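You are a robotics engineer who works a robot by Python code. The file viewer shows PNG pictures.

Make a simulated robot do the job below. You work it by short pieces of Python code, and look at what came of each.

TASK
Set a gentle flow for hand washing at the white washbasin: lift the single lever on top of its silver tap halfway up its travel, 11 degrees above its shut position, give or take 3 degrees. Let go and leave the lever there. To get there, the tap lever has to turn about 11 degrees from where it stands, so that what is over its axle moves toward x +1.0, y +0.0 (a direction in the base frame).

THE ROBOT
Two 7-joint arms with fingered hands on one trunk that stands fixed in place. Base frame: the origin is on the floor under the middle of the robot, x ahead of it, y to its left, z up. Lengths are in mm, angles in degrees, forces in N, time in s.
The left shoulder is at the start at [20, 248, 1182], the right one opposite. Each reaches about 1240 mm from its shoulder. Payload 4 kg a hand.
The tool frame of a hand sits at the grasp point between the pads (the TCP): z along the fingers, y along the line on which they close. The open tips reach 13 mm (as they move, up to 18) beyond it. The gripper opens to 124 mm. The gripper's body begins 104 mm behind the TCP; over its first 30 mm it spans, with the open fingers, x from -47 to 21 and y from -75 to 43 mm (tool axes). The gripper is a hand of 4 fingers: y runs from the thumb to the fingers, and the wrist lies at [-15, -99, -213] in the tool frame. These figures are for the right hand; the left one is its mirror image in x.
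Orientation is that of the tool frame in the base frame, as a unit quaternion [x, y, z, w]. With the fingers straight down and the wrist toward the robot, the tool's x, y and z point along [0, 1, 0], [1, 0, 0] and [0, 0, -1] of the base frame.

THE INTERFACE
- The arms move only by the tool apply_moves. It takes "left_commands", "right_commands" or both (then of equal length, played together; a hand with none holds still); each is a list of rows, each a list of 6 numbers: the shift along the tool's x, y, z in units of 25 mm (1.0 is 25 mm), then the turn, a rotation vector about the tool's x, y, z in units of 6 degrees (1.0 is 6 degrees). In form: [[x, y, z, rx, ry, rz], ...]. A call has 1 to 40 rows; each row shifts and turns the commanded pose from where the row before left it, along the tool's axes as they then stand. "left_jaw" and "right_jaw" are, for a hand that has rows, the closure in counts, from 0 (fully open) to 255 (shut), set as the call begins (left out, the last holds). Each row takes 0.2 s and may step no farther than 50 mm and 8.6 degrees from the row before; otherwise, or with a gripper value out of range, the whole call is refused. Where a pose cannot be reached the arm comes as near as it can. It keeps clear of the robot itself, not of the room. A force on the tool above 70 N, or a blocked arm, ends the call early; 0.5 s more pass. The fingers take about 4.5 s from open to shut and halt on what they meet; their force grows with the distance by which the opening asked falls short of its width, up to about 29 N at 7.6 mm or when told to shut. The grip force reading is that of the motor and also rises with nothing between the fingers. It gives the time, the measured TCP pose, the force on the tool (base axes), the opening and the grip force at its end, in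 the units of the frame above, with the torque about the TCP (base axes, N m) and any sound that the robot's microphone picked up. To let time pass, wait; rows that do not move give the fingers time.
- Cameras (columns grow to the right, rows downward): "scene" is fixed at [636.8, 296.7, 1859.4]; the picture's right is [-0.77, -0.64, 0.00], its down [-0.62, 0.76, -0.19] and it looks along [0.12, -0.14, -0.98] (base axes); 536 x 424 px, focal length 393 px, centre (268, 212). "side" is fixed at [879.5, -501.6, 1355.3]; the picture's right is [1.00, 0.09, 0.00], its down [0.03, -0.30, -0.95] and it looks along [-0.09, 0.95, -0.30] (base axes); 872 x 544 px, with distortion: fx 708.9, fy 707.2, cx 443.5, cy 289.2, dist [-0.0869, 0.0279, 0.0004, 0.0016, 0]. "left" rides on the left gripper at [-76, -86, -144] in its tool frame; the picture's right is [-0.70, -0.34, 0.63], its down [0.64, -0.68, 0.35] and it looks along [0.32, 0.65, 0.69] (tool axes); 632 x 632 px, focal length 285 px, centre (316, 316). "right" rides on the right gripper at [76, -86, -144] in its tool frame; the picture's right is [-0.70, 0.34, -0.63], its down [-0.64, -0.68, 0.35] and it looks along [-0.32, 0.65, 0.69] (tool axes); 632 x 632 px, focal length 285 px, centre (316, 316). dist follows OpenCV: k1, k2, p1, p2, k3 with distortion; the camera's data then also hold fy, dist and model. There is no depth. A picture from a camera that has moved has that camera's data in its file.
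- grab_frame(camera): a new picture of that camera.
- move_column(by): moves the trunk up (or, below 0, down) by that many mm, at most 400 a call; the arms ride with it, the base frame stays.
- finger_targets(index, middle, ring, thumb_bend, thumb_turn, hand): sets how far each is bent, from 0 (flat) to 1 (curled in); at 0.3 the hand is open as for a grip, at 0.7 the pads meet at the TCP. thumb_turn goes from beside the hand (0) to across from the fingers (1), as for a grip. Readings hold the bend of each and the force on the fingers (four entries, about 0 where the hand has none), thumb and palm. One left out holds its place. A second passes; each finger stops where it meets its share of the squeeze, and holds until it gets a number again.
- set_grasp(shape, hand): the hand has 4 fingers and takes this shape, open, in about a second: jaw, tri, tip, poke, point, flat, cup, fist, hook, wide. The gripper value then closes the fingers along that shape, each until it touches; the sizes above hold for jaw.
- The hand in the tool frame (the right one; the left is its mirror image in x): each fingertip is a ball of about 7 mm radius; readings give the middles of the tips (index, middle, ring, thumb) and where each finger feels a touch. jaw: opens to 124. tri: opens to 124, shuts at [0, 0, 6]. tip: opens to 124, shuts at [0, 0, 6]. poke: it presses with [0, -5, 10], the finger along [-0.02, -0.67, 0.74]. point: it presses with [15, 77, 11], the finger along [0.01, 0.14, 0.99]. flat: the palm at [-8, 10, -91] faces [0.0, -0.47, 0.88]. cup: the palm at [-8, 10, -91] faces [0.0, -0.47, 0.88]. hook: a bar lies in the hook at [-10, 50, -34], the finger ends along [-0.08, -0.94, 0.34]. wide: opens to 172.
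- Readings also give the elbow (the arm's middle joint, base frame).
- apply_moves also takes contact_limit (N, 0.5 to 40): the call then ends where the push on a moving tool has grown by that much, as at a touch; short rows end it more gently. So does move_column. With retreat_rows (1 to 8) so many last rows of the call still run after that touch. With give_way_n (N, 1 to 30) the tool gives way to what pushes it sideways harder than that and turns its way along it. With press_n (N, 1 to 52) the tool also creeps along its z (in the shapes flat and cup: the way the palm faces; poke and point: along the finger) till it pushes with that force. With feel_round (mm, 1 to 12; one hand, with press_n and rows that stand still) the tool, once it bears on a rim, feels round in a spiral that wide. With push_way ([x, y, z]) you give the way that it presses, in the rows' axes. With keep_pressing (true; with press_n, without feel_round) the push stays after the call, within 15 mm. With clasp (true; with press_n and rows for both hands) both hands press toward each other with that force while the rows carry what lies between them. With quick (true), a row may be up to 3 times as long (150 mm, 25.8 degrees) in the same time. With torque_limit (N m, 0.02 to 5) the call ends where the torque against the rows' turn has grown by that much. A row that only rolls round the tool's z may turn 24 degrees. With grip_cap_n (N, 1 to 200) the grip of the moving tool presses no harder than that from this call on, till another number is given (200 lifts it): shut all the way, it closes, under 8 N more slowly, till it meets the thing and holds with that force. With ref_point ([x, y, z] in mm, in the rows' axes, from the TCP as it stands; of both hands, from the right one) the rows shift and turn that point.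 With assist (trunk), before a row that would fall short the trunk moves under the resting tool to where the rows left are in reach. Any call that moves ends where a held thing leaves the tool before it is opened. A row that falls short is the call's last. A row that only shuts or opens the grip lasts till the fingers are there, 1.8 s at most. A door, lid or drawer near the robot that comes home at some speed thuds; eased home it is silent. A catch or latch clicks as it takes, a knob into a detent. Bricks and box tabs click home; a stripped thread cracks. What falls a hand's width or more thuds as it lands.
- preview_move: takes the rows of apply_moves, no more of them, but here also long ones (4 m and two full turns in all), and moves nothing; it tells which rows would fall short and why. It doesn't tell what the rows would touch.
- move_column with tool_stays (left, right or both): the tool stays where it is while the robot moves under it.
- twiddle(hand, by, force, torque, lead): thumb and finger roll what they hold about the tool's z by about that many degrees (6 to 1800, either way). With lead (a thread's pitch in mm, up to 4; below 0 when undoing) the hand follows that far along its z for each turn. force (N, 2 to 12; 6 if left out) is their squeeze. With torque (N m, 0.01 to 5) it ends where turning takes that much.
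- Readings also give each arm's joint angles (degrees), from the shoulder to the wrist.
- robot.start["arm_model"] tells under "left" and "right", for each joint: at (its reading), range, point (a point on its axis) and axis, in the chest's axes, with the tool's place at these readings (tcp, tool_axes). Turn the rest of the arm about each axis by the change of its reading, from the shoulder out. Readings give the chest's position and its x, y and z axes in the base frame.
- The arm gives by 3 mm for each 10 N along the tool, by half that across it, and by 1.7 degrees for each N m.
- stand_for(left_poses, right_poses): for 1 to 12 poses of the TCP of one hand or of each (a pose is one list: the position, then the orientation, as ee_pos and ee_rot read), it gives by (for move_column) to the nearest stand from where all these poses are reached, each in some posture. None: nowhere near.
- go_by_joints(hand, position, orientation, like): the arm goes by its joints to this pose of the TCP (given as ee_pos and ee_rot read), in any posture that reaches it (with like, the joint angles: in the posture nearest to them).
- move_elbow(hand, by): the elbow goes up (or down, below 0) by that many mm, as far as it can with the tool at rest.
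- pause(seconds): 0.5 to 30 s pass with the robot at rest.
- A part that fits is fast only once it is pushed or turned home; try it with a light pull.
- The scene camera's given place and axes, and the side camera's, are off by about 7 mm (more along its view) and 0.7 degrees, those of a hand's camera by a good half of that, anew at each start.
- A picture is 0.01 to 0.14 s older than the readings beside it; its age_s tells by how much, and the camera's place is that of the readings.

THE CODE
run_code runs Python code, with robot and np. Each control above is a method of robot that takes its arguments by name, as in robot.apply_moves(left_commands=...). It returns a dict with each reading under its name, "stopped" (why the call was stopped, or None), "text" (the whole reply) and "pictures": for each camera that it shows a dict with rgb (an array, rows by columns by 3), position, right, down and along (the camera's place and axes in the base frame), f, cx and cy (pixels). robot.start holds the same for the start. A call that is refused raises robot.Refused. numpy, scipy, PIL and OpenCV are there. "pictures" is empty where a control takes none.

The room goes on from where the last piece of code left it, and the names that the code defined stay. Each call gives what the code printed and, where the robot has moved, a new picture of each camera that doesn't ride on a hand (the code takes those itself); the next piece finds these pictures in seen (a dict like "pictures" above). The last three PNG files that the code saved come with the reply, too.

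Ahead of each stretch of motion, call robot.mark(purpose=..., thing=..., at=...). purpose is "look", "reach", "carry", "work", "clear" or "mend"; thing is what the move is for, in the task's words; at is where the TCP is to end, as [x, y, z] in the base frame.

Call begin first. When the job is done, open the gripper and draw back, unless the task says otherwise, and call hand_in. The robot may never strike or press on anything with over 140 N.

Request:
begin()

```text
The code runs in /workdir/runs/start0.
clock: 0.0
left_ee_pos: [601.2, 476.3, 1131.6]
left_ee_rot: [0.707, 0.707, -0.002, 0.001]
left_force: [-1.7, 0.3, 0.0]
left_ft_torque: [0.01, -0.04, -0.01]
left_width: 123.6
left_finger_force: 0.1
left_shape: jaw
left_bend: [0.3, 0.3, 0.3, 0.3, 0.98]
left_finger forces: [0.0, 0.0, 0.0, 0.0, 0.0, 0.0]
left_fingertips: [[-8.2, 69.5, 6.1], [9.1, 69.1, 5.0], [26.0, 70.3, 1.0], [-0.1, -68.4, 0.5]]
left_joint angles: [44.5, 57.0, -3.9, 120.8, 61.6, -107.4, 28.8]
left_elbow: [236.0, 684.3, 994.0]
right_ee_pos: [759.1, -41.0, 1218.4]
right_ee_rot: [0.707, 0.708, -0.002, 0.0]
right_force: [0.3, -0.3, -0.2]
right_ft_torque: [0.02, 0.0, 0.01]
right_width: 124.1
right_finger_force: 0.0
right_shape: jaw
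right_bend: [0.3, 0.3, 0.3, 0.3, 0.98]
right_finger forces: [0.1, 0.0, 0.0, 0.1, 0.0, 0.0]
right_fingertips: [[7.6, 68.8, 4.4], [-8.6, 69.0, 4.8], [-25.2, 70.2, 0.1], [-0.2, -68.6, 1.4]]
right_joint angles: [99.2, 28.9, -69.5, 98.5, -115.8, 97.8, -117.0]
right_elbow: [485.2, -471.7, 1247.4]
trunk travel left (down, up): [-340.0, 137.0]
chest position: [-14.7, 3.0, 1182.3]
chest axes: [[0.9987, -0.0003, -0.0516], [0.0002, 1.0, -0.0023], [0.0516, 0.0023, 0.9987]]
at 0 s; pictures: scene, side
```

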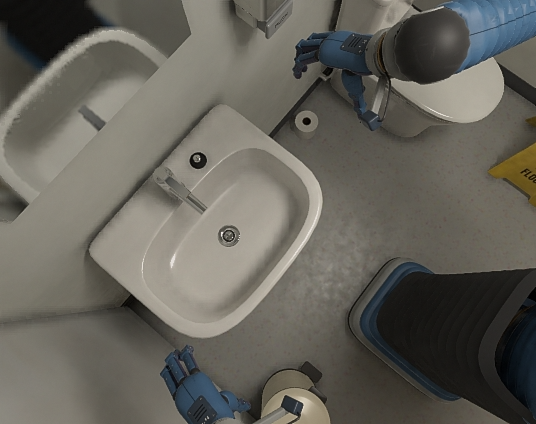

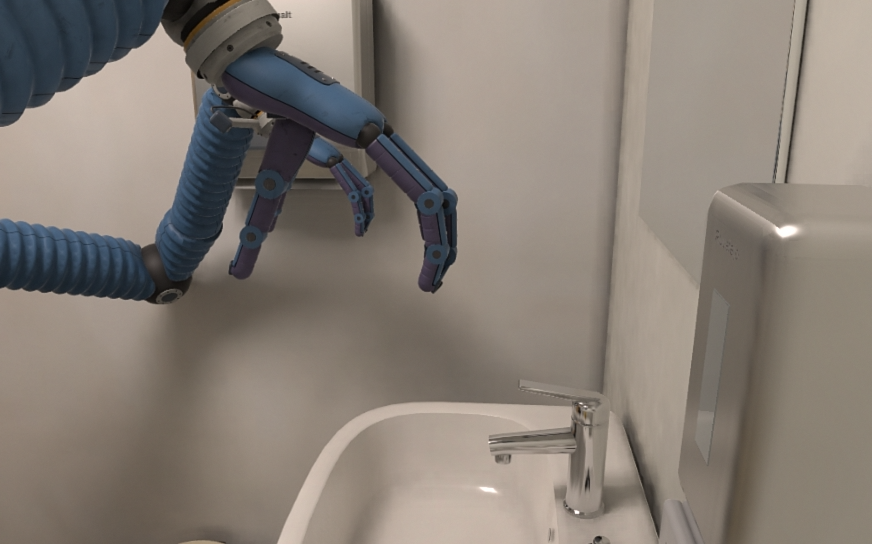

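```python
from PIL import Image
import cv2
print(robot.start.keys())
P0={c:robot.grab_frame(camera=c)['pictures'][c] for c in ['scene','side','left','right']}
for c,p in P0.items():
    print(c,{k:v for k,v in p.items() if k!='rgb'})
def crop(p,box,s,name):
    im=Image.fromarray(np.asarray(p['rgb']).astype(np.uint8)).crop(box)
    im=im.resize((im.width*s,im.height*s),Image.BICUBIC); im.save(name)
crop(P0['side'],(470,360,640,530),6,'side0.png')
crop(P0['scene'],(135,145,235,245),10,'scene0.png')
Image.fromarray(P0['right']['rgb']).save('right0.png')
print(robot.start['arm_model'])
```

```text
dict_keys(['stopped', 'text', 'clock', 'left_ee_pos', 'left_ee_rot', 'left_force', 'left_ft_torque', 'left_width', 'left_finger_force', 'left_shape', 'left_bend', 'left_finger forces', 'left_fingertips', 'left_joint angles', 'left_elbow', 'right_ee_pos', 'right_ee_rot', 'right_force', 'right_ft_torque', 'right_width', 'right_finger_force', 'right_shape', 'right_bend', 'right_finger forces', 'right_fingertips', 'right_joint angles', 'right_elbow', 'trunk travel left (down, up)', 'chest position', 'chest axes', 'pictures', 'arm_model'])
scene {'position': array([ 636.8,  296.7, 1859.4]), 'right': array([-0.7721, -0.6355,  0.    ]), 'down': array([-0.6243,  0.7585, -0.187 ]), 'along': array([ 0.1189, -0.1444, -0.9824]), 'f': 392.8, 'cx': 268.0, 'cy': 212.0, 'age_s': 0.084}
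side {'position': array([ 879.5, -501.6, 1355.3]), 'right': array([0.996 , 0.0897, 0.    ]), 'down': array([ 0.0268, -0.2977, -0.9543]), 'along': array([-0.0856,  0.9504, -0.2989]), 'f': 708.9, 'cx': 443.5, 'cy': 289.2, 'fy': 707.2, 'dist': array([-0.0869,  0.0279,  0.0004,  0.0016,  0.    ]), 'model': 'radial', 'age_s': 0.107}
left {'position': array([ 516.9,  400.2, 1275.8]), 'right': array([-0.3391, -0.697 , -0.632 ]), 'down': array([-0.6822,  0.6447, -0.3451]), 'along': array([ 0.6479,  0.314 , -0.694 ]), 'f': 285.4, 'cx': 316.0, 'cy': 316.0, 'age_s': 0.022}
right {'position': array([ 674.2,   34.7, 1363.7]), 'right': array([ 0.3396, -0.6948,  0.634 ]), 'down': array([-0.6816, -0.6462, -0.3432]), 'along': array([ 0.6481, -0.3155, -0.6931]), 'f': 285.4, 'cx': 316.0, 'cy': 316.0, 'age_s': 0.039}
{'left': {'at': [44.54, 57.05, -3.89, 120.76, 61.57, -107.37, 28.83], 'range': [[-66.0, 170.0], [-23.0, 147.0], [-147.0, 147.0], [2.0, 144.0], [-164.0, 164.0], [-115.0, 115.0], [-172.0, 172.0]], 'point': [[34.2, 160.0, 2.2], [34.2, 245.3, 2.4], [94.0, 376.4, -57.5], [260.9, 680.7, -173.0], [355.5, 635.4, -55.1], [501.3, 484.4, 194.9], [536.8, 484.6, 152.9]], 'axis': [[0.0001, -1.0, -0.0023], [0.7094, -0.0015, 0.7048], [-0.3833, -0.84, 0.384], [0.542, -0.5412, -0.6429], [-0.4467, 0.4625, -0.7659], [-0.368, -0.8752, -0.3139], [-0.645, -0.0029, 0.7642]], 'slides': [False, False, False, False, False, False, False], 'tcp': [612.0, 470.2, -12.6], 'tool_axes': [[-0.0006, 1.0, 0.0033], [0.9985, 0.0005, 0.0552], [0.0552, 0.0033, -0.9985]]}, 'right': {'at': [99.18, 28.94, -69.45, 98.5, -115.78, 97.76, -117.05], 'range': [[-66.0, 170.0], [-23.0, 147.0], [-147.0, 147.0], [2.0, 144.0], [-164.0, 164.0], [-115.0, 115.0], [-172.0, 172.0]], 'point': [[34.3, -165.5, 1.5], [34.3, -250.8, 1.3], [169.0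, -326.3, 23.5], [497.4, -472.6, 90.8], [570.3, -350.3, 159.2], [654.3, -62.8, 288.7], [689.8, -62.6, 246.7]], 'axis': [[0.0001, -1.0, -0.0023], [0.1642, 0.0023, -0.9864], [0.8633, -0.4841, 0.1426], [-0.3212, -0.3093, 0.8951], [0.2574, 0.8811, 0.3968], [-0.6809, 0.4567, -0.5725], [0.6447, 0.0028, -0.7645]], 'slides': [False, False, False, False, False, False, False], 'tcp': [764.9, -47.0, 81.3], 'tool_axes': [[-0.0001, 1.0, 0.0036], [0.9985, -0.0001, 0.0548], [0.0548, 0.0036, -0.9985]]}}
at 0 s; pictures: side0.png, scene0.png, right0.png
```

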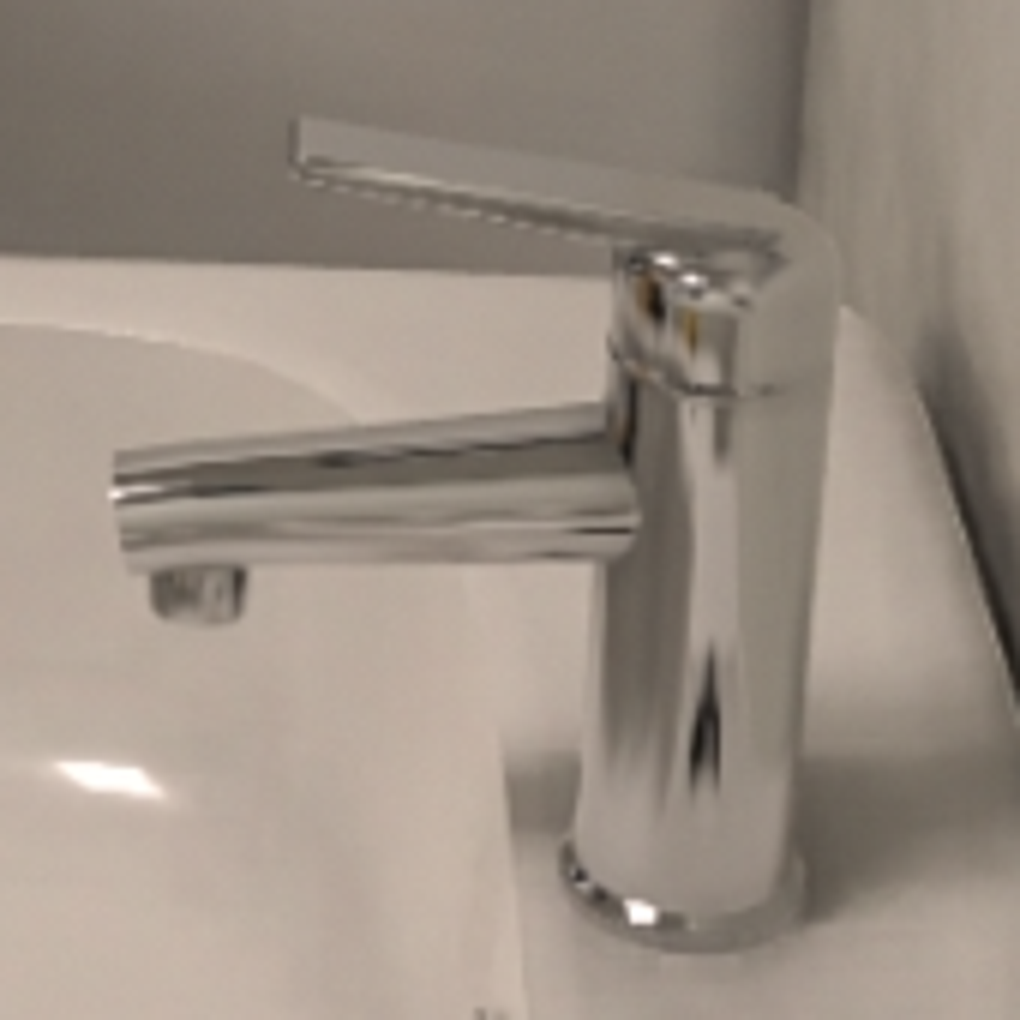

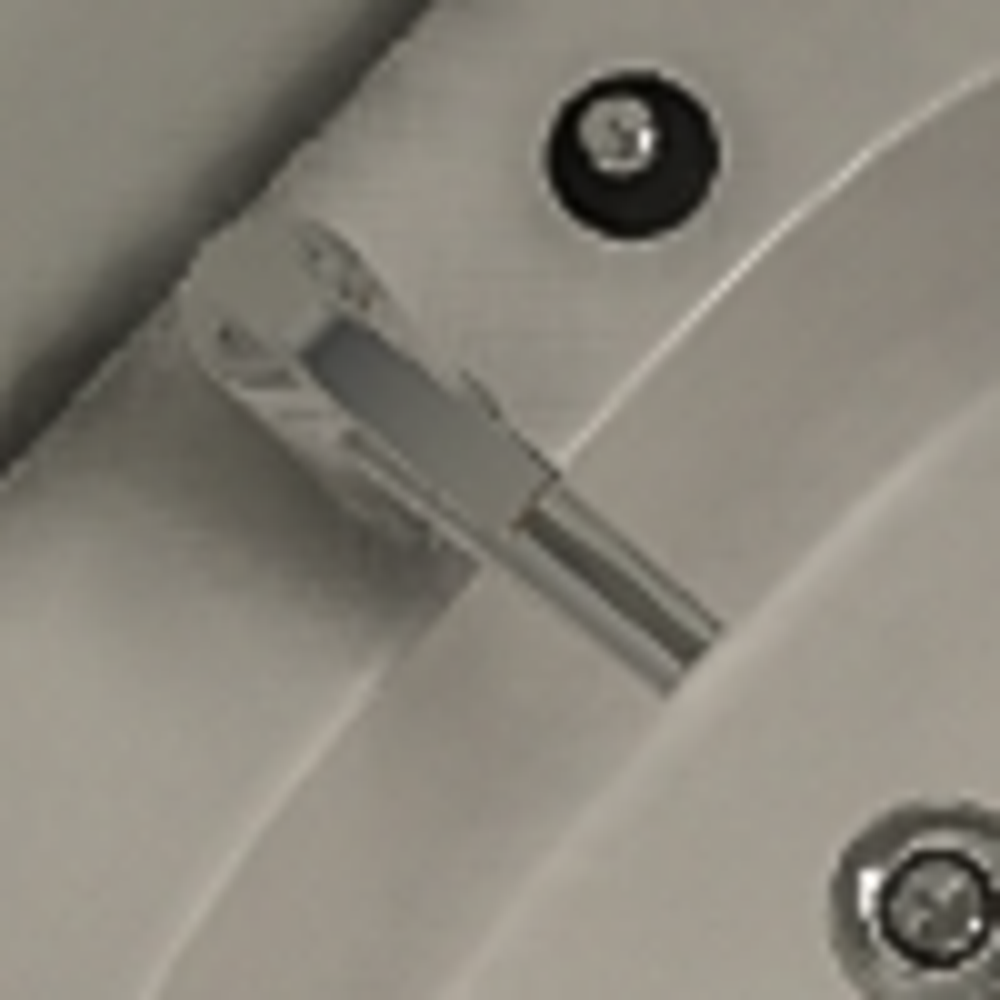

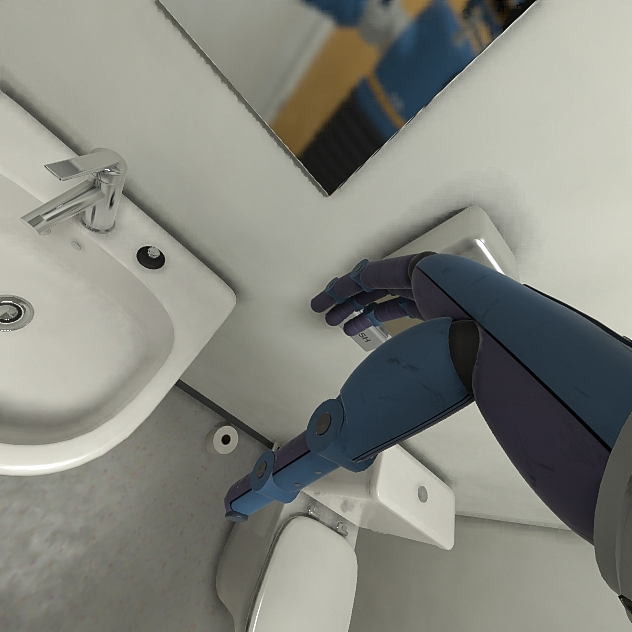

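```python
crop(P0['right'],(10,130,150,270),7,'right0c.png')
Image.fromarray(P0['left']['rgb']).save('left0.png')
def ray(p,u,v):
    fy=p.get('fy',p['f'])
    if 'dist' in p:
        K=np.array([[p['f'],0,p['cx']],[0,fy,p['cy']],[0,0,1.]])
        x,y=cv2.undistortPoints(np.array([[[u,v]]],float),K,np.array(p['dist'],float))[0,0]
    else:
        x=(u-p['cx'])/p['f'];y=(v-p['cy'])/fy
    d=np.array(p['right'])*x+np.array(p['down'])*y+np.array(p['along'])
    return np.array(p['position'],float),d/np.linalg.norm(d)
def proj(p,X):
    d=np.array(X,float)-p['position']
    x=d@p['right']/(d@p['along']);y=d@p['down']/(d@p['along'])
    if 'dist' in p:
        k1,k2,p1,p2,k3=p['dist'];r2=x*x+y*y;k=1+k1*r2+k2*r2*r2+k3*r2**3
        x,y=x*k+2*p1*x*y+p2*(r2+2*x*x),y*k+p1*(r2+2*y*y)+2*p2*x*y
    return np.array([p['f']*x+p['cx'],p.get('fy',p['f'])*y+p['cy']])
def tri(obs):
    A=np.zeros((3,3));b=np.zeros(3)
    for p,u,v in obs:
        o,d=ray(p,u,v);M=np.eye(3)-np.outer(d,d);A+=M;b+=M@o
    X=np.linalg.solve(A,b)
    return X,[np.round(proj(p,X)-[u,v],1) for p,u,v in obs]
```

```text
at 0 s; pictures: right0c.png, left0.png
```

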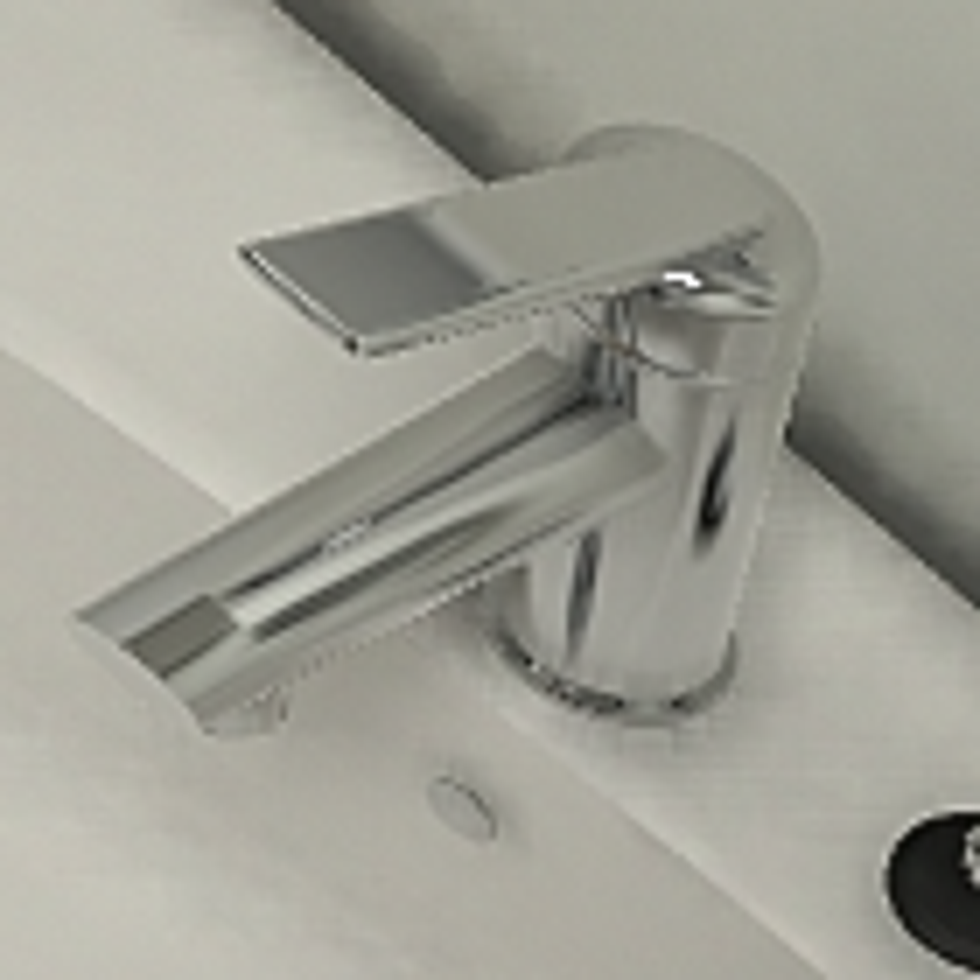

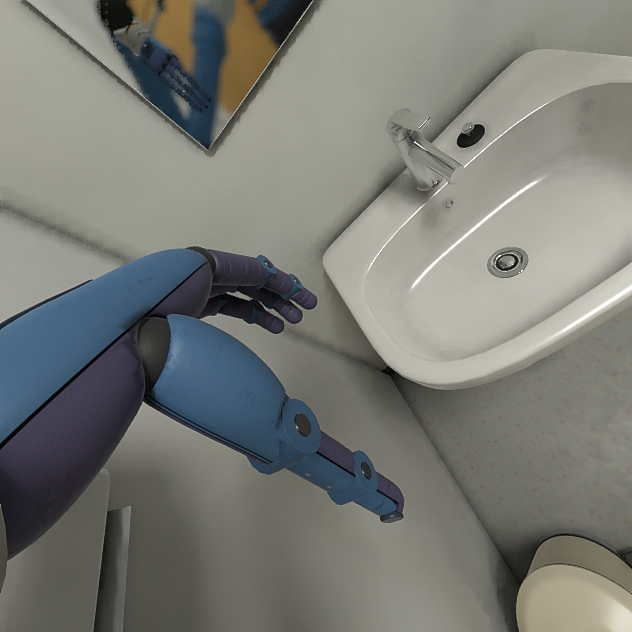

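```python
crop(P0['left'],(375,95,495,215),8,'left0c.png')
S,D,R_,L_=P0['scene'],P0['side'],P0['right'],P0['left']
sd=lambda x,y:(D,470+x/6-.5,360+y/6-.5)
sc=lambda x,y:(S,135+x/10-.5,145+y/10-.5)
rc=lambda x,y:(R_,10+x/7-.5,130+y/7-.5)
print('tip near (-y) top',tri([sd(297,165),rc(355,343),sc(558,475)]))
print('tip far (+y) top',tri([sd(298,117),rc(243,247),sc(490,550)]))
print('tip near (-y) top',tri([sd(297,165),rc(355,343)]))
print('tip far (+y) top',tri([sd(298,117),rc(243,247)]))
print('spout end top',tri([sd(113,470),rc(135,655),sc(697,662)]))
print('drain',tri([sc(940,908),(R_,8,313),(L_,507,262)]))
print('plug knob',tri([sc(618,135),(R_,153,252),(L_,467,128),(D,600,541)]))
print('mirror corner', ray(R_,328,196))
```

```text
tip near (-y) top (array([ 900.34311071,  244.01925749, 1002.33877439]), [array([0.8, 2.5]), array([-0.9, -5.1]), array([1.9, 0.3])])
tip far (+y) top (array([ 901.10584412,  265.4744764 , 1001.80458019]), [array([1.1, 3.1]), array([-2.8, -6.4]), array([ 2.1, -0.2])])
tip near (-y) top (array([ 896.95735344,  238.45551904, 1005.84036175]), [array([-2. ,  1.7]), array([ 1.1, -2.3])])
tip far (+y) top (array([ 897.10544417,  256.92772167, 1007.18475037]), [array([-2.1,  1.8]), array([ 1.2, -2.5])])
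spout end top (array([866.27486922, 252.26935977, 929.78564898]), [array([0.7, 2.5]), array([-1.8, -5.2]), array([2., 0.])])
drain (array([819.62599503, 251.28779991, 695.061852  ]), [array([ 1.9, -0.1]), array([ 1.8, -2.6]), array([-0.8,  1.2])])
plug knob (array([991.31980115, 154.82764982, 862.69141002]), [array([2.5, 0.3]), array([ 0.4, -3.5]), array([-1.3,  0.7]), array([-0. ,  2.5])])
mirror corner (array([ 674.2,   34.7, 1363.7]), array([ 0.87415087, -0.06725478, -0.4809751 ]))
at 0 s; pictures: left0c.png
```

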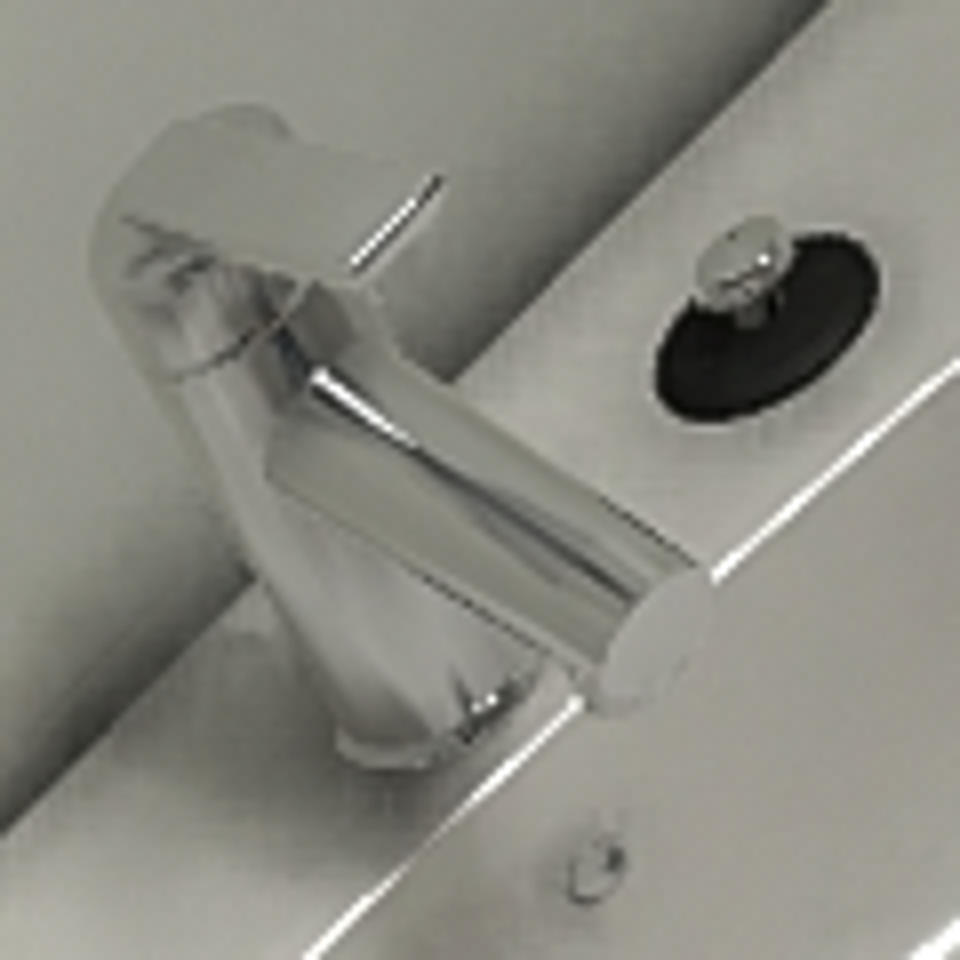

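```python
from scipy.spatial.transform import Rotation as Rot
from scipy.optimize import least_squares
st=robot.start
def tips(st,h):
    R=Rot.from_quat(st[h+'_ee_rot']).as_matrix()
    return np.array(st[h+'_ee_pos'])+np.array(st[h+'_fingertips'])@R.T
from PIL import ImageDraw
def cropmark(p,box,s,name,pts=(),rad=None):
    im=Image.fromarray(np.asarray(p['rgb']).astype(np.uint8)).crop(box)
    im=im.resize((im.width*s,im.height*s),Image.BICUBIC);d=ImageDraw.Draw(im)
    for X in pts:
        u,v=proj(p,X);x=(u+.5-box[0])*s;y=(v+.5-box[1])*s
        r=3 if rad is None else rad*p['f']/((np.array(X)-p['position'])@p['along'])*s
        d.ellipse([x-r,y-r,x+r,y+r],outline='red')
    im.save(name)
T=np.vstack([tips(st,'right'),tips(st,'left')])
cropmark(D,(210,180,470,310),4,'a.png',T,7)
cropmark(S,(270,10,400,140),7,'b.png',T,7)
cropmark(R_,(200,250,420,540),4,'c.png',T[:4],7)
```

```text
at 0 s; pictures: a.png, b.png, c.png
```

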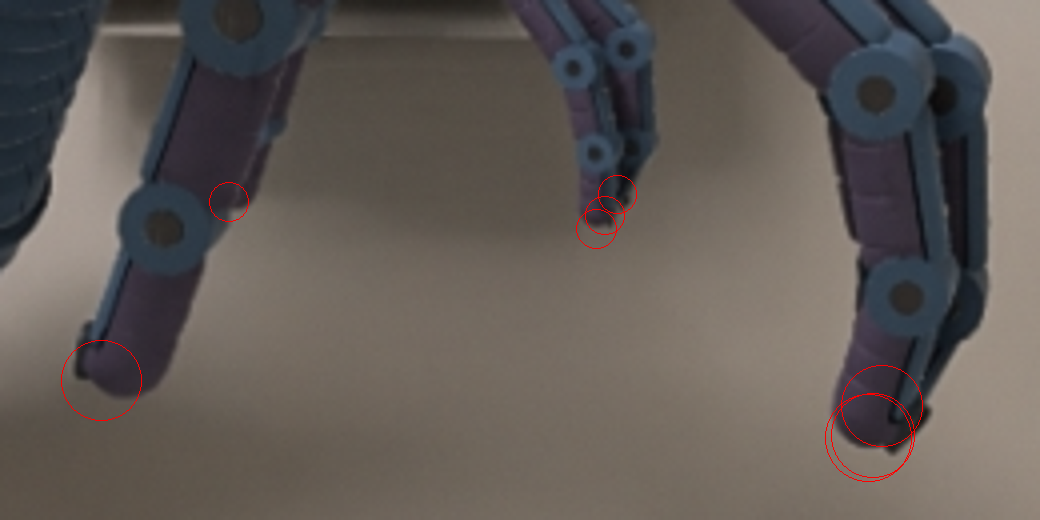

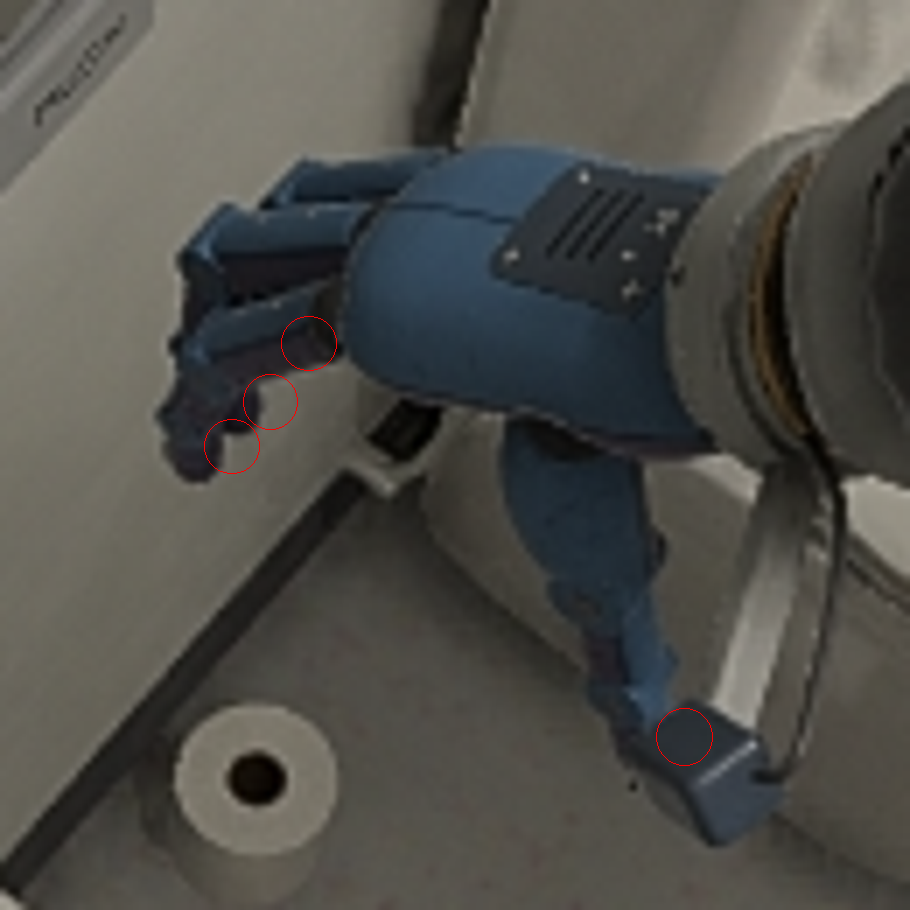

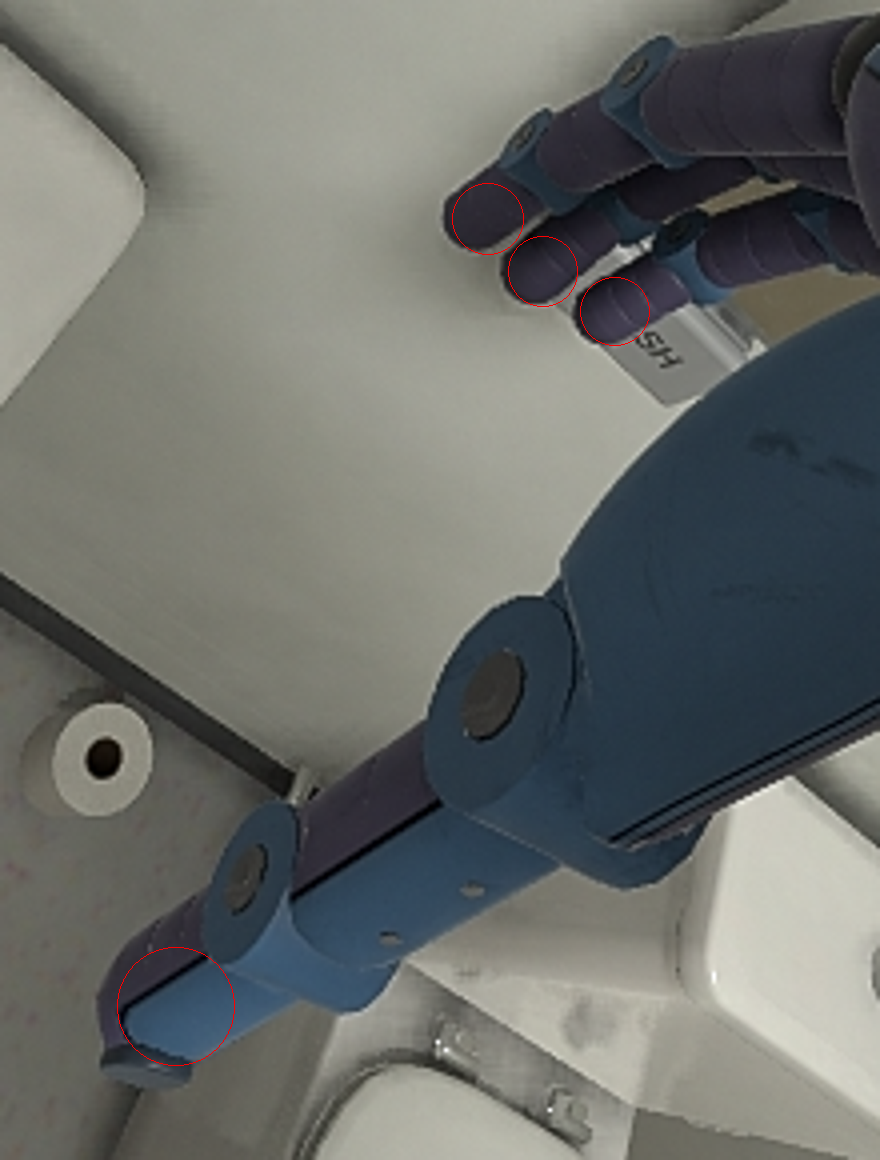

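```python
cropmark(S,(150,330,270,424),8,'a.png',T,7)
cropmark(L_,(230,250,430,540),4,'b.png',T[4:],7)
im=Image.new('RGB',(1200,800))
def tile(p,c,i,s=10):
    t=Image.fromarray(p['rgb']).crop((c[0]-20,c[1]-20,c[0]+20,c[1]+20)).resize((400,400),Image.BICUBIC)
    im.paste(t,((i%3)*400,(i//3)*400))
tile(R_,(328,190),0);tile(L_,(208,148),1);tile(S,(190,36),2)
tile(R_,(20,313),3);tile(L_,(507,262),4);tile(S,(229,236),5)
im.save('c.png')
```

```text
at 0 s; pictures: a.png, b.png, c.png
```

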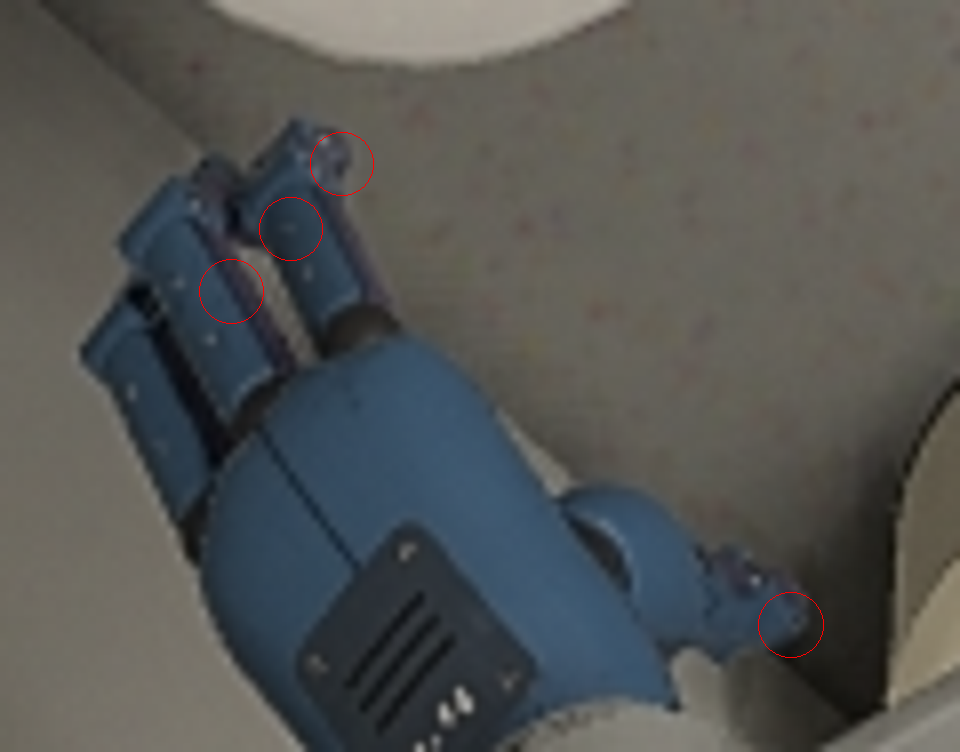

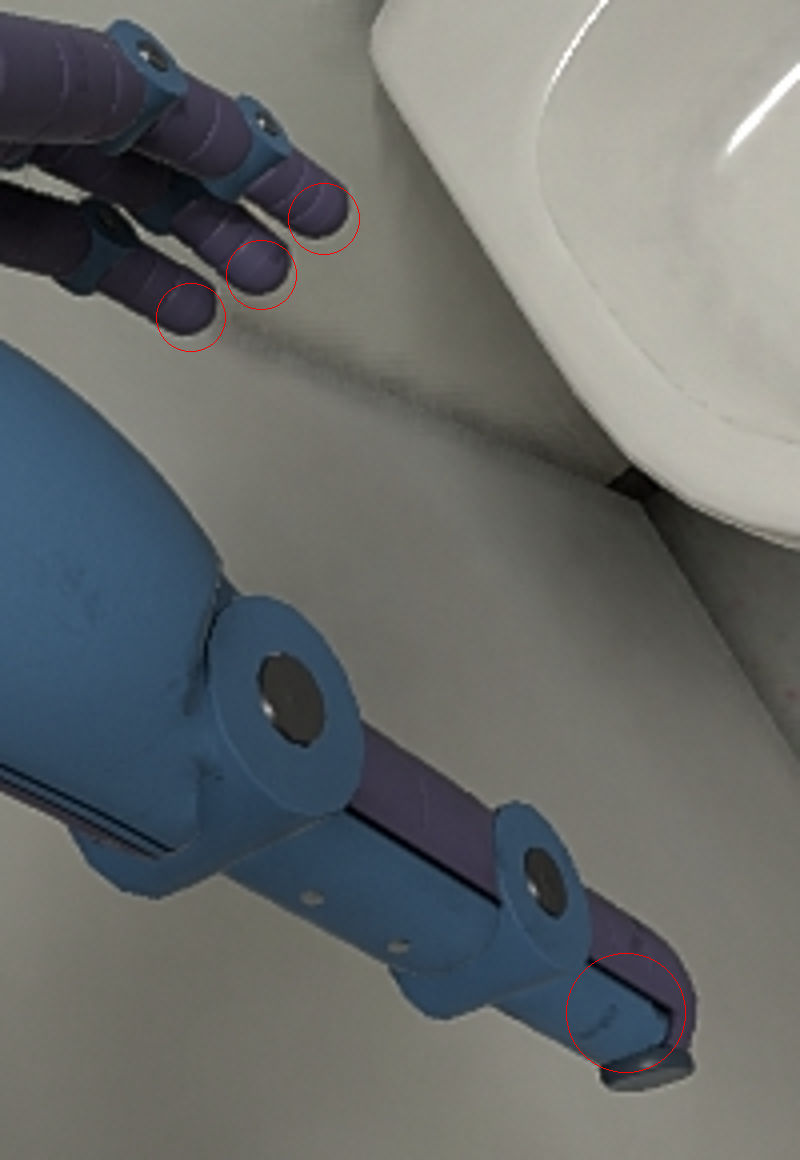

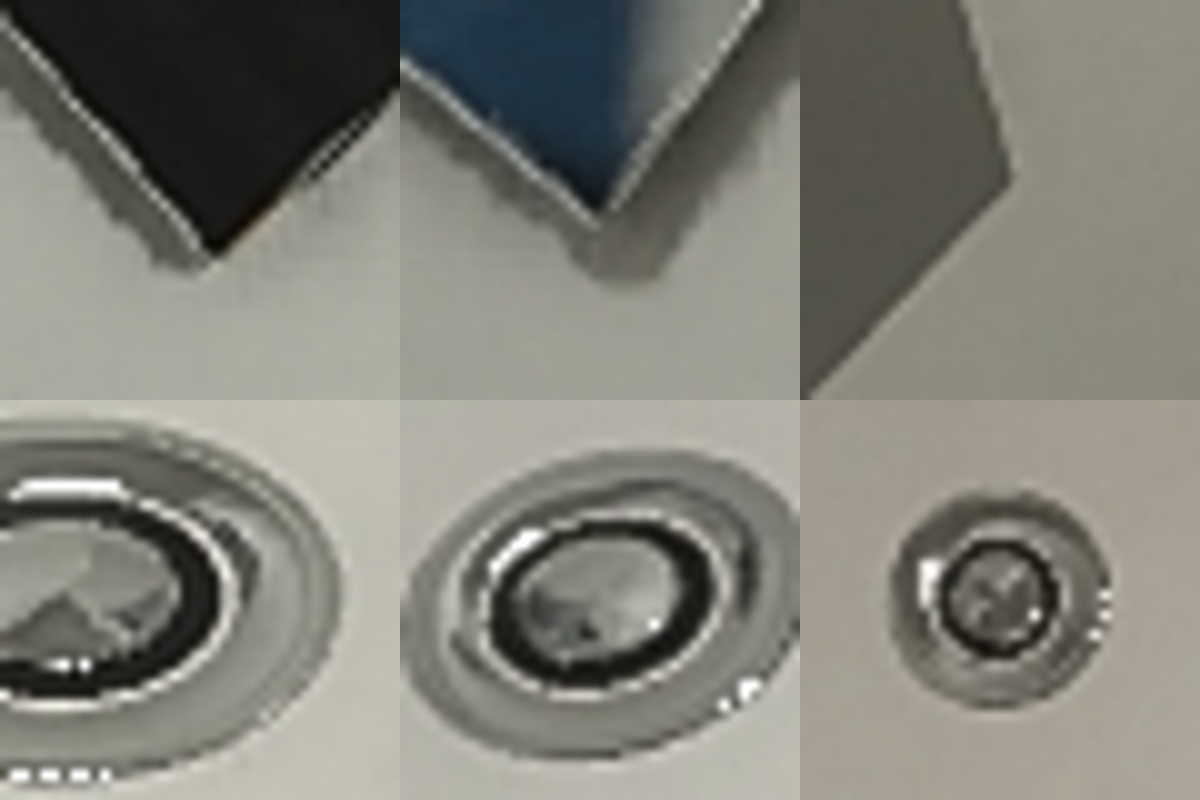

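```python
def cv_(box0,s): return lambda x,y:(box0[0]+x/s-.5,box0[1]+y/s-.5)
f_sd=cv_((470,360),6);f_sc=cv_((135,145),10);f_rc=cv_((10,130),7);f_lc=cv_((375,95),8)
free={
 'tipR':{'side':f_sd(297,165),'right':f_rc(355,343),'scene':f_sc(558,475),'left':f_lc(440,177)},
 'tipL':{'side':f_sd(298,117),'right':f_rc(243,247),'left':f_lc(350,270)},
 'knob':{'scene':f_sc(618,135),'left':f_lc(741,262),'right':(153,252)},
 'disc':{'scene':f_sc(633,155),'left':f_lc(768,328),'right':(150.5,257)},
 'drain':{'scene':(228.5,235.5),'left':(506.7,261.8),'right':(6.5,312.5)},
 'overflow':{'right':f_rc(463,806),'left':f_lc(596,867),'side':(551,535)},
 'mirrorR':{'right':(329,195.5),'scene':(190.8,33.7)},
 'roll':{'right':cv_((200,250),4)(104,759),'scene':cv_((270,10),7)(257,778)},
}
a=cv_((210,180),4);b=cv_((270,10),7);c=cv_((200,250),4);d=cv_((230,250),4);e=cv_((150,330),8)
known=[('side',T[3],a(127,357)),('side',T[1],a(873,408)),('side',T[4],a(599,208)),('side',T[7],a(236,188)),
 ('scene',T[0],b(193,455)),('scene',T[1],b(233,408)),
 ('right',T[0],c(479,215)),('right',T[1],c(537,270)),('right',T[2],c(610,311)),('right',T[3],c(160,995)),
 ('left',T[4],d(317,206)),('left',T[5],d(258,263)),('left',T[6],d(186,305)),('left',T[7],d(634,1000))]
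cams=['scene','side','right','left']
def adj(p,x):
    q=dict(p);Rm=Rot.from_rotvec(np.radians(x[3:])).as_matrix()
    q['position']=p['position']+x[:3]
    for k in('right','down','along'):q[k]=Rm@p[k]
    return q
names=list(free)
X0=np.array([tri([(P0[c],*uv) for c,uv in free[n].items()])[0] for n in names])
def res(z):
    C={c:adj(P0[c],z[6*i:6*i+6]) for i,c in enumerate(cams)}
    r=[]
    for i,c in enumerate(cams):
        k=1 if i<2 else .55
        r+=list(z[6*i:6*i+3]/(6*k))+list(z[6*i+3:6*i+6]/(.5*k))
    X=z[24:].reshape(-1,3)
    for n,x in zip(names,X):
        for c,uv in free[n].items(): r+=list((proj(C[c],x)-uv)/.6)
    for c,x,uv in known: r+=list((proj(C[c],x)-uv)/(1.8 if c!='scene' else 1.2))
    return np.array(r)
sol=least_squares(res,np.r_[np.zeros(24),X0.ravel()])
z=sol.x;print(np.round(z[:24].reshape(4,6),2),sol.cost)
cov=np.linalg.inv(sol.jac.T@sol.jac);sg=np.sqrt(np.diag(cov))
for n,x,s in zip(names,z[24:].reshape(-1,3),sg[24:].reshape(-1,3)):print(n,np.round(x,1),np.round(s,1))
CO={c:z[6*i:6*i+6].copy() for i,c in enumerate(cams)}
C0={c:adj(P0[c],CO[c]) for c in cams}
PT=dict(zip(names,z[24:].reshape(-1,3)))
yc=(PT['tipR'][1]+PT['tipL'][1])/2
def onplane(p,uv,ax,val):
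    o,d=ray(p,*uv);return o+d*(val-o[ax])/d[ax]
for n,xy,y in [('cap left seam',(611,345),yc),('cap right seam',(834,358),yc),('seam near',(725,392),yc-22),('base L',(560,870),yc),('base R',(808,885),yc),('lever near top root',(770,236),yc-11),('lever near bottom tip',(303,178),yc-13),('lever near bottom root',(610,241),yc-11),('lever far top root',(760,190),yc+11),('spout top end',(115,452),yc+4),('spout top root',(605,403),yc+4)]:
    print(n,np.round(onplane(C0['side'],f_sd(*xy),1,y),1))
```

```text
[[-2.08 -4.92  2.98  0.01  0.27 -0.31]
 [-0.01 -8.46 -0.08 -0.3   0.24 -0.09]
 [-1.03 -0.89  0.91 -0.15 -0.25  0.01]
 [-0.57  1.66 -1.15  0.04  0.27 -0.15]] 8.388751969595324
tipR [899.4 239.8 998.5] [1.3 1.3 1.6]
tipL [899.6 258.9 999.3] [1.3 1.3 1.6]
knob [992.  150.5 855.8] [2.3 1.5 3.1]
disc [991.4 150.1 836.8] [2.4 1.6 3.3]
drain [816.9 249.9 692.9] [1.9 1.7 4. ]
overflow [945.8 250.2 787.8] [1.9 1.7 2.8]
mirrorR [1067.     2.6 1152. ] [3.  1.3 2.4]
roll [ 968.5 -410.4  140.2] [22.2 36.9 96.8]
cap left seam [962.2 249.4 956.8]
cap right seam [1005.8  249.4  955.5]
seam near [982.  227.4 959. ]
base L [958.5 249.4 834.4]
base R [1009.4  249.4  833.1]
lever near top root [990.  238.4 987.1]
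lever near bottom tip [900.2 236.4 997.3]
lever near bottom root [959.6 238.4 984.9]
lever far top root [990.6 260.4 986.2]
spout top end [864.8 253.4 926.6]
spout top root [962.1 253.4 941.7]
at 0 s; pictures: none, as the robot has not moved
```

```python
def Rtilt(t):
    t=np.radians(t)
    return Rot.from_matrix(np.array([[0,1,0],[np.sin(t),0,np.cos(t)],[np.cos(t),0,-np.sin(t)]]).T)
def to_rows(p0,R0,poses):
    rows=[];p=np.array(p0,float);R=R0
    for q,Q in poses:
        rows.append([float(v) for v in np.r_[R.inv().apply(q-p)/25,np.degrees((R.inv()*Q).as_rotvec())/6]]);p=q;R=Q
    return rows
def ease(n): return (1-np.cos(np.pi*np.arange(1,n+1)/n))/2
def path(p0,R0,p1,R1,n,ctrl=None):
    p0=np.array(p0,float);p1=np.array(p1,float);c=(p0+p1)/2 if ctrl is None else np.array(ctrl,float)
    rv=(R0.inv()*R1).as_rotvec()
    return [((1-s)**2*p0+2*s*(1-s)*c+s*s*p1,R0*Rot.from_rotvec(rv*s)) for s in ease(n)]
p0=np.array(st['left_ee_pos']);R0=Rot.from_quat(st['left_ee_rot'])
Rg=Rtilt(18);pg=np.array([906.5,249.4,997.]);ppre=pg-Rg.apply([0,0,40])
poses=path(p0,R0,ppre,Rg,17,ctrl=[760,270,1045])
piv=np.array([984,249.4,962.])
def arc(p,R,ang,n,piv):
    return [(piv+Rot.from_euler('y',ang*s,degrees=True).apply(p-piv),Rot.from_euler('y',ang*s,degrees=True)*R) for s in ease(n)]
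rows=to_rows(p0,R0,poses)
print(np.round(np.linalg.norm(np.array(rows)[:,:3],axis=1)*25,1),np.round(np.linalg.norm(np.array(rows)[:,3:],axis=1)*6,1))
A=arc(pg,Rg,11,4,piv);print(ppre,A[-1][0])
print(robot.preview_move(left_commands=to_rows(p0,R0,poses+[(pg,Rg)]+A))['text'])
```

```text
[ 4.7 13.7 21.7 28.4 33.3 36.3 37.3 36.5 34.3 31.  27.  22.7 18.4 14.1
 10.   6.   2. ] [0.6 1.8 3.  4.  4.9 5.7 6.2 6.5 6.7 6.5 6.2 5.7 4.9 4.  3.  1.8 0.6]
[ 868.45773935  249.4        1009.36067977] [ 914.60220812  249.4        1011.14464856]
every row is in reach
left fingertips at the last pose, as now bent (base frame): [[951.0, 240.0, 1070.0], [951.0, 257.0, 1070.0], [948.0, 274.0, 1074.0], [881.0, 248.0, 951.0]]
at 0 s; pictures: scene, side
```

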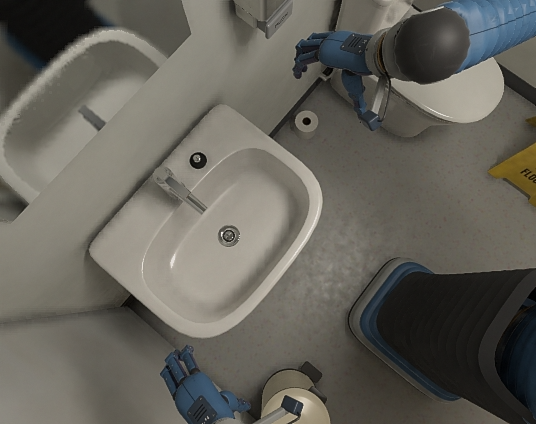

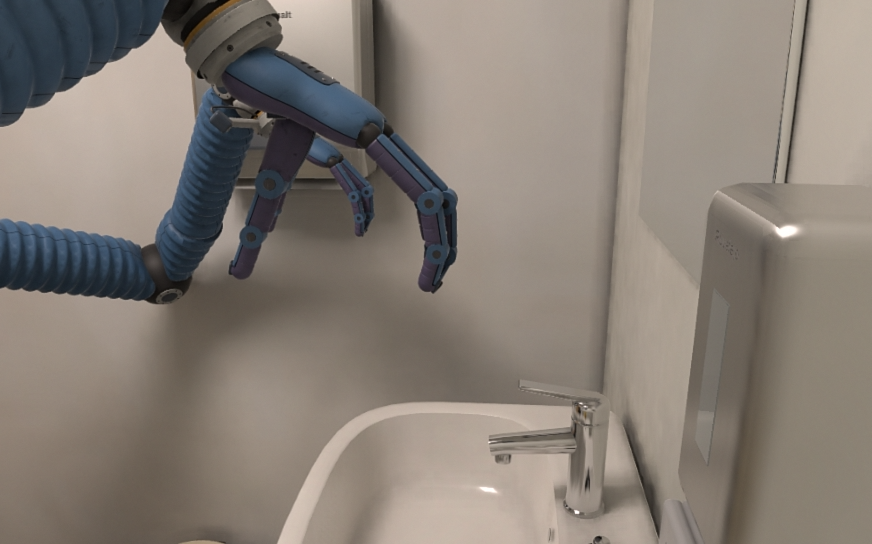

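```python
print('floor corner',onplane(C0['scene'],(130,302),2,0), onplane(C0['left'],(390,375),2,0))
for y in(620,650,750):print('dispenser',y,np.round(onplane(C0['side'],(366,180),1,y)),np.round(onplane(C0['side'],(193,110),1,y)),np.round(onplane(C0['side'],(375,170),1,y)))
print('disp corner',tri([(C0['side'],366,178),(C0['left'],107,470)]))
M=st['arm_model']['left'];CA=np.array(st['chest axes']).T;CP=np.array(st['chest position'])
def fk(q):
    Rr=np.eye(3);t=np.zeros(3);pts=[]
    for i in range(7):
        a=np.array(M['axis'][i]);pt=np.array(M['point'][i]);pts.append(Rr@pt+t)
        Ri=Rot.from_rotvec(a*np.radians(q[i]-M['at'][i])).as_matrix()
        t=t+Rr@(pt-Ri@pt);Rr=Rr@Ri
    return CP+CA@(Rr@M['tcp']+t),Rot.from_matrix(CA@Rr@np.array(M['tool_axes']).T),CP+np.array(pts)@CA.T
q=np.array(M['at']);print(fk(q)[0],fk(q)[2][3])
for P_,Q_ in poses+[(pg,Rg)]+A:
    for it in range(20):
        p,R,_=fk(q);e_=np.r_[P_-p,300*(Q_*R.inv()).as_rotvec()]
        J=np.array([np.r_[fk(q+dq)[0]-p,300*(fk(q+dq)[1]*R.inv()).as_rotvec()]/.01 for dq in np.eye(7)*.01]).T
        q=q+.6*np.linalg.pinv(J)@e_
    print(np.round(q),np.round(fk(q)[2][3]),np.round(fk(q)[2][5]))
```

```text
floor corner [1076.72896261  748.20931022    0.        ] [1084.90069806  766.08959761    0.        ]
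dispenser 620 [ 652.  620. 1177.] [ 369.  620. 1291.] [ 668.  620. 1193.]
dispenser 650 [ 646.  650. 1172.] [ 355.  650. 1290.] [ 662.  650. 1189.]
dispenser 750 [ 626.  750. 1157.] [ 310.  750. 1284.] [ 643.  750. 1175.]
disp corner (array([ 641.26156354,  679.22113988, 1173.26571147]), [array([ 0.3, -1.2]), array([2.8, 0.4])])
[ 595.94828  472.98742 1137.05572] [237.07017 683.22383 994.49685]
[  44.   57.   -4.  120.   61. -106.   28.] [237. 681. 990.] [ 503.  489. 1342.]
[  44.   56.   -5.  121.   59. -105.   29.] [241. 677. 984.] [ 504.  478. 1335.]
[  43.   54.   -6.  122.   56. -102.   30.] [246. 669. 974.] [ 506.  462. 1322.]
[ 43.  53.  -7. 123.  51. -99.  31.] [252. 659. 960.] [ 509.  441. 1304.]
[ 41.  50.  -9. 124.  45. -94.  32.] [258. 646. 943.] [ 514.  417. 1281.]
[ 40.  48. -11. 125.  39. -89.  33.] [263. 630. 924.] [ 520.  392. 1254.]
[ 38.  45. -13. 126.  31. -83.  34.] [266. 611. 901.] [ 527.  366. 1223.]
[ 37.  42. -16. 125.  22. -77.  35.] [267. 591. 877.] [ 537.  343. 1190.]
[ 35.  39. -17. 124.  14. -69.  36.] [266. 569. 853.] [ 548.  322. 1155.]
[ 32.  36. -18. 122.   6. -62.  37.] [262. 545. 829.] [ 561.  304. 1119.]
[ 31.  33. -19. 120.  -2. -54.  39.] [258. 520. 807.] [ 575.  290. 1086.]
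[ 29.  29. -18. 117. -10. -46.  40.] [253. 494. 786.] [ 590.  280. 1056.]
[ 28.  26. -17. 114. -16. -39.  42.] [250. 467. 769.] [ 604.  273. 1030.]
[ 26.  23. -16. 112. -22. -33.  44.] [246. 441. 755.] [ 617.  269. 1009.]
[ 26.  20. -14. 110. -26. -28.  45.] [244. 419. 744.] [627. 266. 993.]
[ 25.  18. -13. 108. -29. -25.  46.] [243. 404. 738.] [633. 265. 984.]
[ 25.  18. -13. 108. -30. -24.  46.] [243. 398. 736.] [635. 264. 981.]
[ 28.  15. -12. 102. -32. -21.  47.] [265. 379. 741.] [673. 264. 969.]
[ 29.  17. -14. 102. -29. -23.  46.] [270. 392. 748.] [673. 264. 977.]
[ 31.  20. -17. 103. -24. -29.  45.] [283. 419. 766.] [675. 264. 998.]
[ 33.  23. -19. 103. -18. -34.  43.] [297. 439. 784.] [ 678.  264. 1019.]
[ 34.  24. -20. 103. -16. -36.  43.] [302. 446. 791.] [ 680.  264. 1028.]
at 0 s; pictures: none, as the robot has not moved
```

```python
ref_side=np.mean([robot.grab_frame(camera='side')['pictures']['side']['rgb'].astype(float) for _ in range(3)],axis=0)
robot.mark(purpose='reach',thing='tap lever',at=[float(v) for v in pg])
r=robot.set_grasp(shape='tip',hand='left')
print(r['left_fingertips'],r['left_bend'])
p0=np.array(r['left_ee_pos']);R0=Rot.from_quat(r['left_ee_rot'])
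r=robot.apply_moves(left_commands=to_rows(p0,R0,path(p0,R0,ppre,Rg,17,ctrl=[760,270,1045])),left_jaw=180)
print(r['text'])
PL=robot.grab_frame(camera='left')['pictures']['left'];PS=robot.grab_frame(camera='side')['pictures']['side']
Image.fromarray(PL['rgb']).save('a.png')
cropmark(adj(PS,CO['side']),(400,310,640,510),5,'b.png',tips(r,'left'),7)
```

```text
[[-0.3, 68.9, 4.8], [9.2, -8.3, -53.9], [24.5, -9.8, -65.1], [-0.1, -68.4, 0.5]] [0.3, 0.92, 0.94, 0.31, 0.98]
clock: 1.9
left_ee_pos: [604.8, 470.2, 1129.4]
left_ee_rot: [0.707, 0.707, 0.003, 0.003]
left_force: [-1.0, 0.1, 0.3]
left_ft_torque: [-0.03, 0.0, 0.04]
left_width: 83.5
left_finger_force: 0.0
left_shape: tip
left_bend: [0.46, 0.93, 0.95, 0.4, 0.99]
left_finger forces: [0.0, 0.0, 0.0, 0.0, 0.0, 0.0]
left_fingertips: [[-0.4, 44.1, 5.1], [9.4, -7.4, -57.1], [23.5, -10.3, -67.0], [0.3, -44.7, 4.8]]
left_joint angles: [44.7, 58.4, -5.7, 121.1, 62.0, -105.0, 30.1]
left_elbow: [228.7, 686.5, 1001.9]
right_ee_pos: [759.0, -40.8, 1218.5]
right_ee_rot: [0.707, 0.708, -0.002, 0.0]
right_force: [0.4, 0.3, -0.1]
right_ft_torque: [0.03, 0.0, -0.01]
right_width: 124.1
right_finger_force: 0.0
right_shape: jaw
right_bend: [0.3, 0.3, 0.3, 0.3, 0.98]
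right_finger forces: [0.1, 0.1, 0.0, 0.0, 0.0, 0.1]
right_fingertips: [[7.6, 68.8, 4.4], [-8.6, 69.0, 4.8], [-25.2, 70.2, 0.1], [-0.2, -68.6, 1.4]]
right_joint angles: [99.2, 28.9, -69.5, 98.5, -115.8, 97.8, -117.1]
right_elbow: [486.2, -468.3, 1250.5]
left joints allow a turn about the tool's z of: [200.0, -140.0]
the left forearm leant on something, up to 22 N
trunk travel left (down, up): [-341.0, 137.0]
chest position: [-14.7, 3.1, 1182.6]
chest axes: [[0.9987, 0.0, -0.0514], [-0.0001, 1.0, -0.0023], [0.0514, 0.0023, 0.9987]]
stops so far: 1
stopped in row 3 (left hand): the arm was blocked (forearm on something outside); the commanded pose is now the measured one
at 2 s; pictures: scene, side, a.png, b.png
```

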